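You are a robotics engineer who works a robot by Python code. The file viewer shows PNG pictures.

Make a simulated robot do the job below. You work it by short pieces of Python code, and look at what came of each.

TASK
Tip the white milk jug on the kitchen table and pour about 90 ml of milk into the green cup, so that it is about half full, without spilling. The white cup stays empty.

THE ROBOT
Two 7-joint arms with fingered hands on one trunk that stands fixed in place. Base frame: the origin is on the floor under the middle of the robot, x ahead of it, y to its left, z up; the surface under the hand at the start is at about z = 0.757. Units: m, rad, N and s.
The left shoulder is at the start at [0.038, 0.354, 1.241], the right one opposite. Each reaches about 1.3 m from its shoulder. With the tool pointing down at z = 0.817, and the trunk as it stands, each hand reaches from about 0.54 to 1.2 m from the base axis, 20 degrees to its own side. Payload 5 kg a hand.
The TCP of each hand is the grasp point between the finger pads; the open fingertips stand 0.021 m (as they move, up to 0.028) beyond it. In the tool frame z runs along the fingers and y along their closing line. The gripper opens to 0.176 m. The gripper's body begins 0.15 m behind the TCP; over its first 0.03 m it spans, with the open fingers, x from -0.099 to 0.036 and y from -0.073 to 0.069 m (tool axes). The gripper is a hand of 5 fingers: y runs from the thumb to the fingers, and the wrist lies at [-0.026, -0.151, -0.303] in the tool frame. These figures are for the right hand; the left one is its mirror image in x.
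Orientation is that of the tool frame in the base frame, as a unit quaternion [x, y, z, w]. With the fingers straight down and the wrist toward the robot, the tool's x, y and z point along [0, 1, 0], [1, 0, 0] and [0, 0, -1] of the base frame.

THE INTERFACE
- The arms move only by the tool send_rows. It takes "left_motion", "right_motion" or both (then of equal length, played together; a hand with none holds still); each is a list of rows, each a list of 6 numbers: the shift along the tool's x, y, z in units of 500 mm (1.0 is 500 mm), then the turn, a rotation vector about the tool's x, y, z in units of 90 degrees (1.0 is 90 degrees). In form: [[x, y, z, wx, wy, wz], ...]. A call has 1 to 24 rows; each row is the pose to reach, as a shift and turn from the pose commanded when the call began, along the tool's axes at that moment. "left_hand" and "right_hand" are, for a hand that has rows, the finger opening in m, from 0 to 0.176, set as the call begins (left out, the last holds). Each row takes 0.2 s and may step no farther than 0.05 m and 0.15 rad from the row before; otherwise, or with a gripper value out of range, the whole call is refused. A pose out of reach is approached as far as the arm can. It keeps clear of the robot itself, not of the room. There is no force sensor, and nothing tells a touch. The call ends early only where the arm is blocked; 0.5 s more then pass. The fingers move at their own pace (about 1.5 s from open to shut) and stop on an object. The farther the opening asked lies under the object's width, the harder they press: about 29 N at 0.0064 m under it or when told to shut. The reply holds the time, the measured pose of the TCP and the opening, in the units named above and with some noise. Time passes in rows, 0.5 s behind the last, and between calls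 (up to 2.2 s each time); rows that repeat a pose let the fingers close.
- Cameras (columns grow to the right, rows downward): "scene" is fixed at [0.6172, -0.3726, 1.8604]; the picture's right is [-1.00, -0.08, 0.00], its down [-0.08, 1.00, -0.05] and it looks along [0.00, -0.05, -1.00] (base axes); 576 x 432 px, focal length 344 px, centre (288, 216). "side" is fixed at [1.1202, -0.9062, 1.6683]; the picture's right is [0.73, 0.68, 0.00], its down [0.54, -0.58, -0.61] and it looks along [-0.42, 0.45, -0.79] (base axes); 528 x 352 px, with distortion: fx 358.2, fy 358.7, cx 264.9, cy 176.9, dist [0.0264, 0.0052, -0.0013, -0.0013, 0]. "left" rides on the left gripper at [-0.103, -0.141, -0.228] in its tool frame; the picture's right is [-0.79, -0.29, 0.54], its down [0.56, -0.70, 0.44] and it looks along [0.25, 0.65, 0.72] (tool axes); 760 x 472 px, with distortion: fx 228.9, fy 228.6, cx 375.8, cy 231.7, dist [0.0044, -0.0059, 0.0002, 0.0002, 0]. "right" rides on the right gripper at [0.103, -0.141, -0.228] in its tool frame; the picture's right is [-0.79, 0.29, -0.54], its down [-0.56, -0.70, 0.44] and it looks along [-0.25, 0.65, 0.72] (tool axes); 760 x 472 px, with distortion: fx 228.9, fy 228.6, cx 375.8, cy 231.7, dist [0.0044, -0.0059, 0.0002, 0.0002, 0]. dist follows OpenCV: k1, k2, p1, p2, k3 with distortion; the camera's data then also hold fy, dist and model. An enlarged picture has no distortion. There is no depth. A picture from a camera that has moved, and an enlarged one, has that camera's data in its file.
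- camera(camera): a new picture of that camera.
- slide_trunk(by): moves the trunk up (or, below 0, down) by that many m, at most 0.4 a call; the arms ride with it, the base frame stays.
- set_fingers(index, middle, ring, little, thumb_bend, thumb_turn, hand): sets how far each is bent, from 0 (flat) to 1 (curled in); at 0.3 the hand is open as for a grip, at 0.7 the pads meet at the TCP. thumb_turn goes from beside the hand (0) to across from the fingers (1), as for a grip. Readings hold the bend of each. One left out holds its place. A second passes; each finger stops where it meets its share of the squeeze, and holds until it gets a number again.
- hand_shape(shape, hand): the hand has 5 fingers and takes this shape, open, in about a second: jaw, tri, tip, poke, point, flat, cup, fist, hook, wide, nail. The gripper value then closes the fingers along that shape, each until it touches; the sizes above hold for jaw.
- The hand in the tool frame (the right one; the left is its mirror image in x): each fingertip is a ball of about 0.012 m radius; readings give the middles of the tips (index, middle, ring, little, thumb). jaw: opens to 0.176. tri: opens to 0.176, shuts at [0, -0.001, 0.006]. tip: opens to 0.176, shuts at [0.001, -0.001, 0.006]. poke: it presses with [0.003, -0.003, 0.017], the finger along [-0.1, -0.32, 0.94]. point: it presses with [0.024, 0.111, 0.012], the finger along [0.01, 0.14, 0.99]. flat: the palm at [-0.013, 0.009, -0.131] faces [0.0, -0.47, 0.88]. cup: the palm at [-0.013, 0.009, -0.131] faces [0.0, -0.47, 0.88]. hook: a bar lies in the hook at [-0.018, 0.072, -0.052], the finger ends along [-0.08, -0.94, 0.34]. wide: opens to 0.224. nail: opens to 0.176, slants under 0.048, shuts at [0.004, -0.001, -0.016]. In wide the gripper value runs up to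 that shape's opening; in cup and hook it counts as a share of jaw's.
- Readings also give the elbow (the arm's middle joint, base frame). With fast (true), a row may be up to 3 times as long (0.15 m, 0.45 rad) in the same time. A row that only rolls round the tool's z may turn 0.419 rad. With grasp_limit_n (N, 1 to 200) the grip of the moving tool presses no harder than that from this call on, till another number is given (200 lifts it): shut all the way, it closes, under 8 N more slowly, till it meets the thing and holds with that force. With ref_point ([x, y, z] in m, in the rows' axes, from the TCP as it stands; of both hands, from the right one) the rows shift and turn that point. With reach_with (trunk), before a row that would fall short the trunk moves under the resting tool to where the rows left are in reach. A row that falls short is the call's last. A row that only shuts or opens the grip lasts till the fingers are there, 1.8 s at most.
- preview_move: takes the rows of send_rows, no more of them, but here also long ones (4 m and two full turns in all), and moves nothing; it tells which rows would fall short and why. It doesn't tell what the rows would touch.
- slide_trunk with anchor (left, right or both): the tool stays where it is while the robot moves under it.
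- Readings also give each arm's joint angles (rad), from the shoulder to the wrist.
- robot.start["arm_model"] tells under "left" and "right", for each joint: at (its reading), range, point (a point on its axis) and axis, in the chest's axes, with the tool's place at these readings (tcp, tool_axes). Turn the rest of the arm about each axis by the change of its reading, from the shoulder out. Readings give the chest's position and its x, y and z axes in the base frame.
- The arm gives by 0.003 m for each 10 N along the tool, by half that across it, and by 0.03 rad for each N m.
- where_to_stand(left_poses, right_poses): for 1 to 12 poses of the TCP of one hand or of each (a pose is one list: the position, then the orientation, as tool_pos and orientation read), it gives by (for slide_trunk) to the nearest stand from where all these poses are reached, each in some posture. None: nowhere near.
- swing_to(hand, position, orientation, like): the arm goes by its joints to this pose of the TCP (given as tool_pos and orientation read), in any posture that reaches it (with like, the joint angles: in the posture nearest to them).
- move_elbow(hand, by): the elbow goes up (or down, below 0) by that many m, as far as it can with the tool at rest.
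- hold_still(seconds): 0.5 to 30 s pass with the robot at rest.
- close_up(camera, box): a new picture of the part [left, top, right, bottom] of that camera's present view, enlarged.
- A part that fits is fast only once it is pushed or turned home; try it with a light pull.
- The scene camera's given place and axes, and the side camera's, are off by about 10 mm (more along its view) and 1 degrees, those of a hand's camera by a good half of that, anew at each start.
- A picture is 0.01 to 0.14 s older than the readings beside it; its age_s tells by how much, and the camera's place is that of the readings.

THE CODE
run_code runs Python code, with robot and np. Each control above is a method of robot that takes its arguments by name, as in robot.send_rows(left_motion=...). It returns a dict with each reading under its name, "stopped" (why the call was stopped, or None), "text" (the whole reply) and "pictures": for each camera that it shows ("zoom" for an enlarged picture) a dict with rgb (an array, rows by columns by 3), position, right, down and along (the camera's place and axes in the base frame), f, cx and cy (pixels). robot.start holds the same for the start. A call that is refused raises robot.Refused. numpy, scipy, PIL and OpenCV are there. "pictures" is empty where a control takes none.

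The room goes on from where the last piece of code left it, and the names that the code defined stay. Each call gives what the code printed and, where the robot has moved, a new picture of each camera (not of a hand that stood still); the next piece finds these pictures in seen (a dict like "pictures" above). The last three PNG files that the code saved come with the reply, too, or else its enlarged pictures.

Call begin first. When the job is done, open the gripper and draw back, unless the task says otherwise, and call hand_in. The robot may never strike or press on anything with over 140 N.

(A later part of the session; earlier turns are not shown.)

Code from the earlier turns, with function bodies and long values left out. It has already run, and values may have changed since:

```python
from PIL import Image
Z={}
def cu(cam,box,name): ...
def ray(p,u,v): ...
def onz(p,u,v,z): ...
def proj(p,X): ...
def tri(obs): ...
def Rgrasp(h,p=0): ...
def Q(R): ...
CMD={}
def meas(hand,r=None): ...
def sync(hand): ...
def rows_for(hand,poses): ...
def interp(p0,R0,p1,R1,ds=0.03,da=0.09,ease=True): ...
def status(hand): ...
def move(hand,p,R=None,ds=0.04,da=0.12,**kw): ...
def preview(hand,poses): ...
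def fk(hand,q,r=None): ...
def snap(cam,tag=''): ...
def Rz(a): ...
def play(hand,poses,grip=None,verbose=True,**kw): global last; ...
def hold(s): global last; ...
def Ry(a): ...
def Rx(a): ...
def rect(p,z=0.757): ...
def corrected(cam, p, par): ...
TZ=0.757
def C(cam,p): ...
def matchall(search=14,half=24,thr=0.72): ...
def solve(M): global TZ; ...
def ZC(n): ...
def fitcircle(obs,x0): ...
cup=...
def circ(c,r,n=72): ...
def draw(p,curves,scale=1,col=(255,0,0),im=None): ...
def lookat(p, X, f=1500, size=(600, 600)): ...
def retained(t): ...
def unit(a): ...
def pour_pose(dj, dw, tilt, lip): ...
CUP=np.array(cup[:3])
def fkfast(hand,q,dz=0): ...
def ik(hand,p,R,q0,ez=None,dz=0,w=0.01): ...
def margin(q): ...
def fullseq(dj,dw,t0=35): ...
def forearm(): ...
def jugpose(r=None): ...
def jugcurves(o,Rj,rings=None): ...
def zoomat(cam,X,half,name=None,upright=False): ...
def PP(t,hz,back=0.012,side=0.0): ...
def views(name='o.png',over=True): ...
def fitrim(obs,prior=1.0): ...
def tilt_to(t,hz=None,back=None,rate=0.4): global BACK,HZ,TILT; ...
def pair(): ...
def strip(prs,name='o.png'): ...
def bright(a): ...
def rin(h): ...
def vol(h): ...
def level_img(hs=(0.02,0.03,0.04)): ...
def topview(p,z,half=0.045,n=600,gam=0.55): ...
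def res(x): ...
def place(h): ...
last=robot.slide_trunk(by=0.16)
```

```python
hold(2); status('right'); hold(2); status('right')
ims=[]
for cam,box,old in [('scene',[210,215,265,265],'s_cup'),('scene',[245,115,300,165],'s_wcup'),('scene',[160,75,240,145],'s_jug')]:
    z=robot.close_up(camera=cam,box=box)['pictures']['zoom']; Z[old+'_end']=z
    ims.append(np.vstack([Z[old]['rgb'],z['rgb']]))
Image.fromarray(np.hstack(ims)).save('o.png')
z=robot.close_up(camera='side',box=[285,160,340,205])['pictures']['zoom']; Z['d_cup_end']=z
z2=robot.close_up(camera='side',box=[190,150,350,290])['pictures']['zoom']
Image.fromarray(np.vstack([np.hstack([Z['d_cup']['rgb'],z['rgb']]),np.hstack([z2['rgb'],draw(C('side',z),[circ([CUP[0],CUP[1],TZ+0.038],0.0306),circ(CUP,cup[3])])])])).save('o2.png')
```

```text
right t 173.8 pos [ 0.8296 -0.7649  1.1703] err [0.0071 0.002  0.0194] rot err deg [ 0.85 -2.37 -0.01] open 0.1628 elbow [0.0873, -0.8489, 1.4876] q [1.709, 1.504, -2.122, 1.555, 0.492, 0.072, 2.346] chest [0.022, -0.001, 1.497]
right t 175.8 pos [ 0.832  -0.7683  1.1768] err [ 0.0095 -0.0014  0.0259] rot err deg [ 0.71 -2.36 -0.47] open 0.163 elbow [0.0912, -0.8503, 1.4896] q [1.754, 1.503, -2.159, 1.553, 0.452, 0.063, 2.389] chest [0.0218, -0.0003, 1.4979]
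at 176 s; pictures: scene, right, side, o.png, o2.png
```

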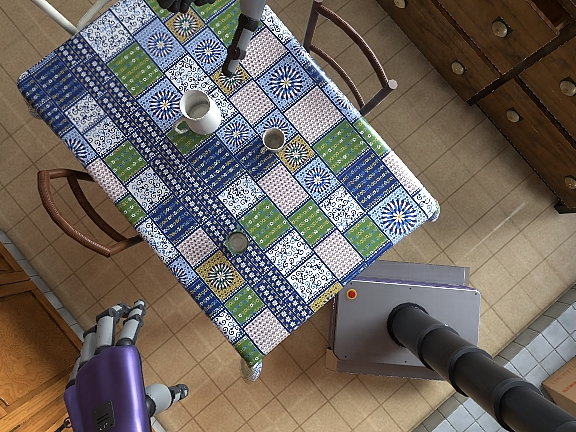

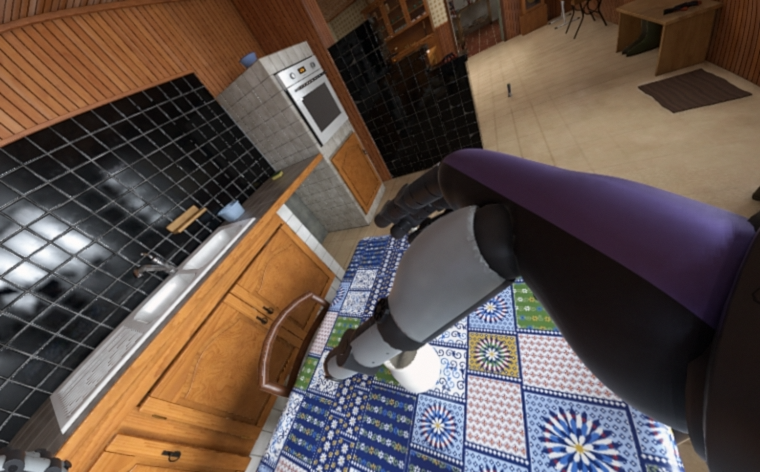

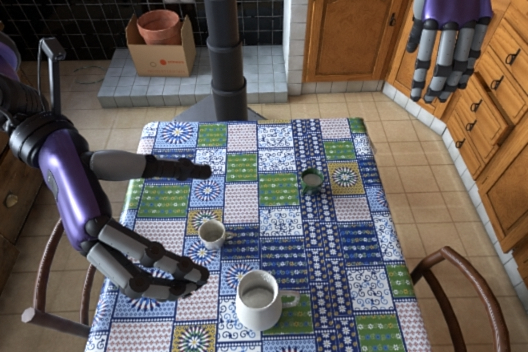

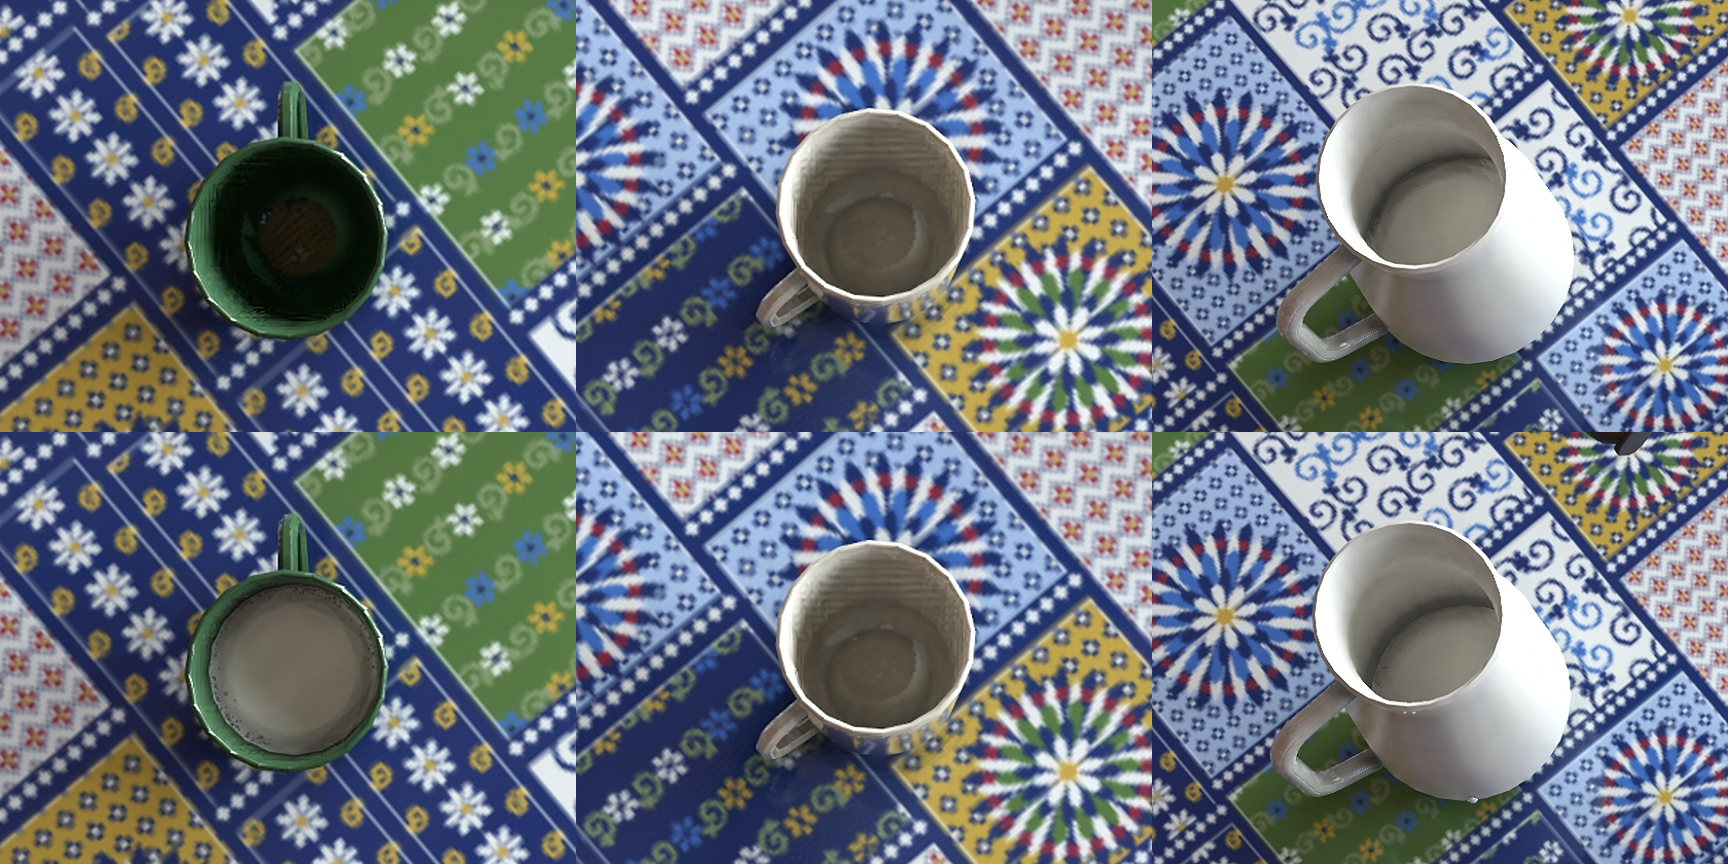

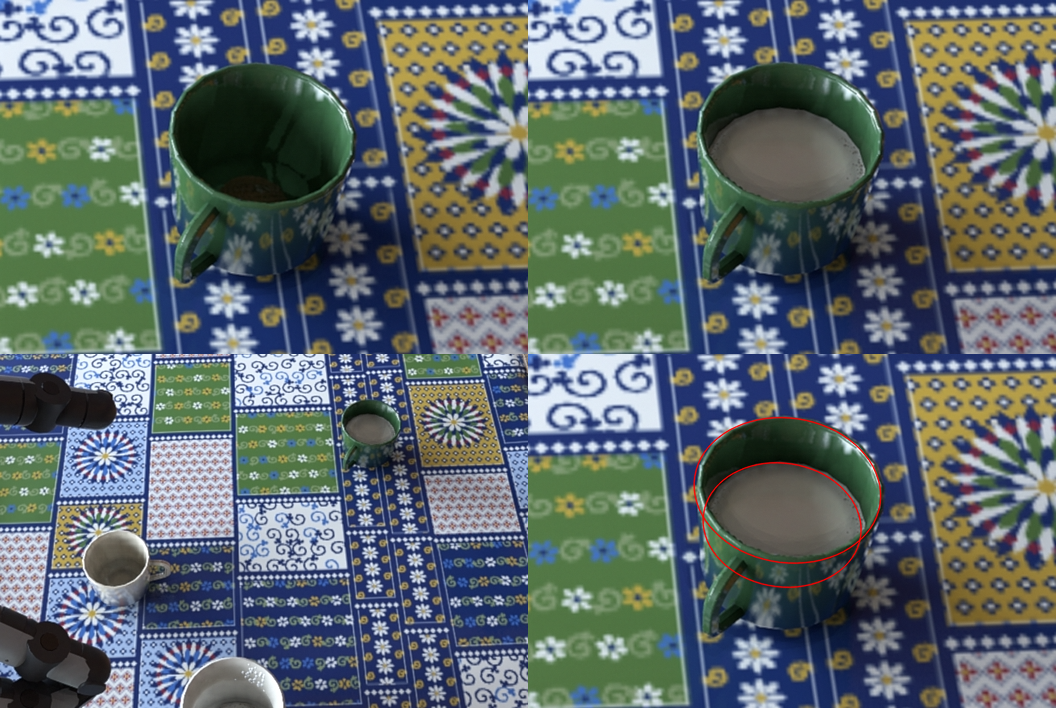

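```python
q0=np.array(last['right_joint angles'])
tp=np.array([0.76,-0.66,1.22]); tR=Rgrasp(35,30)
q1,e,pts=ik('right',tp,tR,np.array([0.6,0.9,-0.9,1.7,0.3,-0.5,2.0]),1.25); print(q1.round(2),e,pts[3])
tr=np.array([fk('right',q0+(q1-q0)*t)[0] for t in np.linspace(0,1,11)]); print(tr.round(2))
if tr[:,2].min()>1.1:
    try:
        last=robot.swing_to(hand='right',position=list(map(float,tp)),orientation=Q(tR),like=list(map(float,q1)))
        print(last['stopped']); CMD['right']=(tp,tR); status('right')
        hold(2); status('right'); hold(2); status('right')
    except robot.Refused as ex: print('refused',ex)
```

```text
[-0.21  1.04  0.28  2.05  0.58 -0.76  1.8 ] 9.628756649655406e-05 [ 0.0066 -0.7891  1.25  ]
[[ 0.82 -0.77  1.19]
 [ 0.85 -0.71  1.2 ]
 [ 0.87 -0.65  1.21]
 [ 0.88 -0.59  1.22]
 [ 0.89 -0.55  1.22]
 [ 0.88 -0.52  1.23]
 [ 0.87 -0.51  1.23]
 [ 0.86 -0.51  1.23]
 [ 0.84 -0.55  1.23]
 [ 0.8  -0.6   1.23]
 [ 0.76 -0.66  1.22]]
None
right t 185.3 pos [ 0.7605 -0.6594  1.2192] err [ 0.0005  0.0006 -0.0008] rot err deg [-0.1  -0.1   0.16] open 0.1629 elbow [-0.0104, -0.7811, 1.2333] q [-0.25, 0.998, 0.346, 2.08, 0.604, -0.778, 1.747] chest [0.0234, 0.0006, 1.4965]
right t 187.3 pos [ 0.7605 -0.6598  1.2196] err [ 0.0005  0.0002 -0.0004] rot err deg [-0.1  -0.1   0.16] open 0.1629 elbow [-0.0104, -0.7811, 1.2333] q [-0.25, 1.0, 0.346, 2.08, 0.606, -0.778, 1.747] chest [0.0234, 0.0007, 1.4965]
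right t 189.3 pos [ 0.7605 -0.6598  1.2196] err [ 0.0005  0.0002 -0.0004] rot err deg [-0.1  -0.1   0.16] open 0.1629 elbow [-0.0104, -0.7811, 1.2333] q [-0.25, 1.0, 0.346, 2.08, 0.606, -0.778, 1.747] chest [0.0234, 0.0007, 1.4965]
at 189 s; pictures: scene, right, side
```

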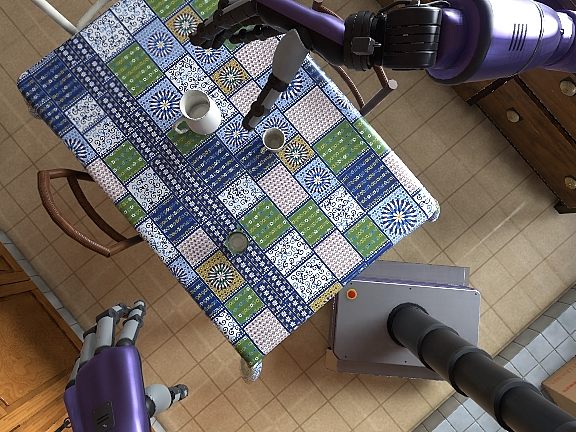

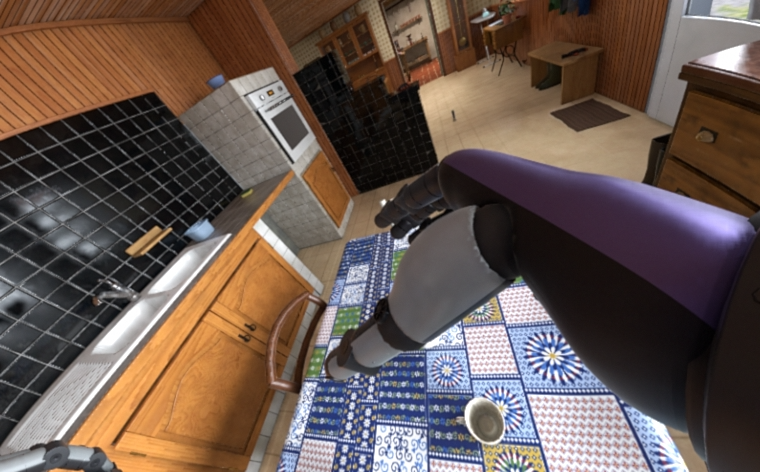

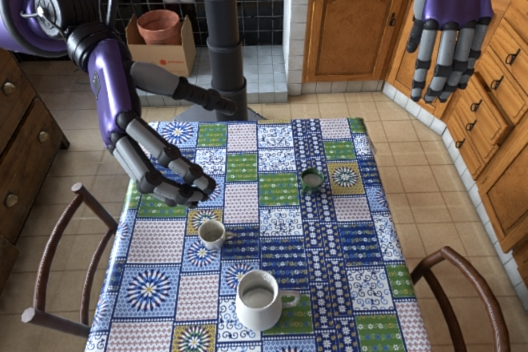

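Request:
hand_in()

```text
Handed in.
```

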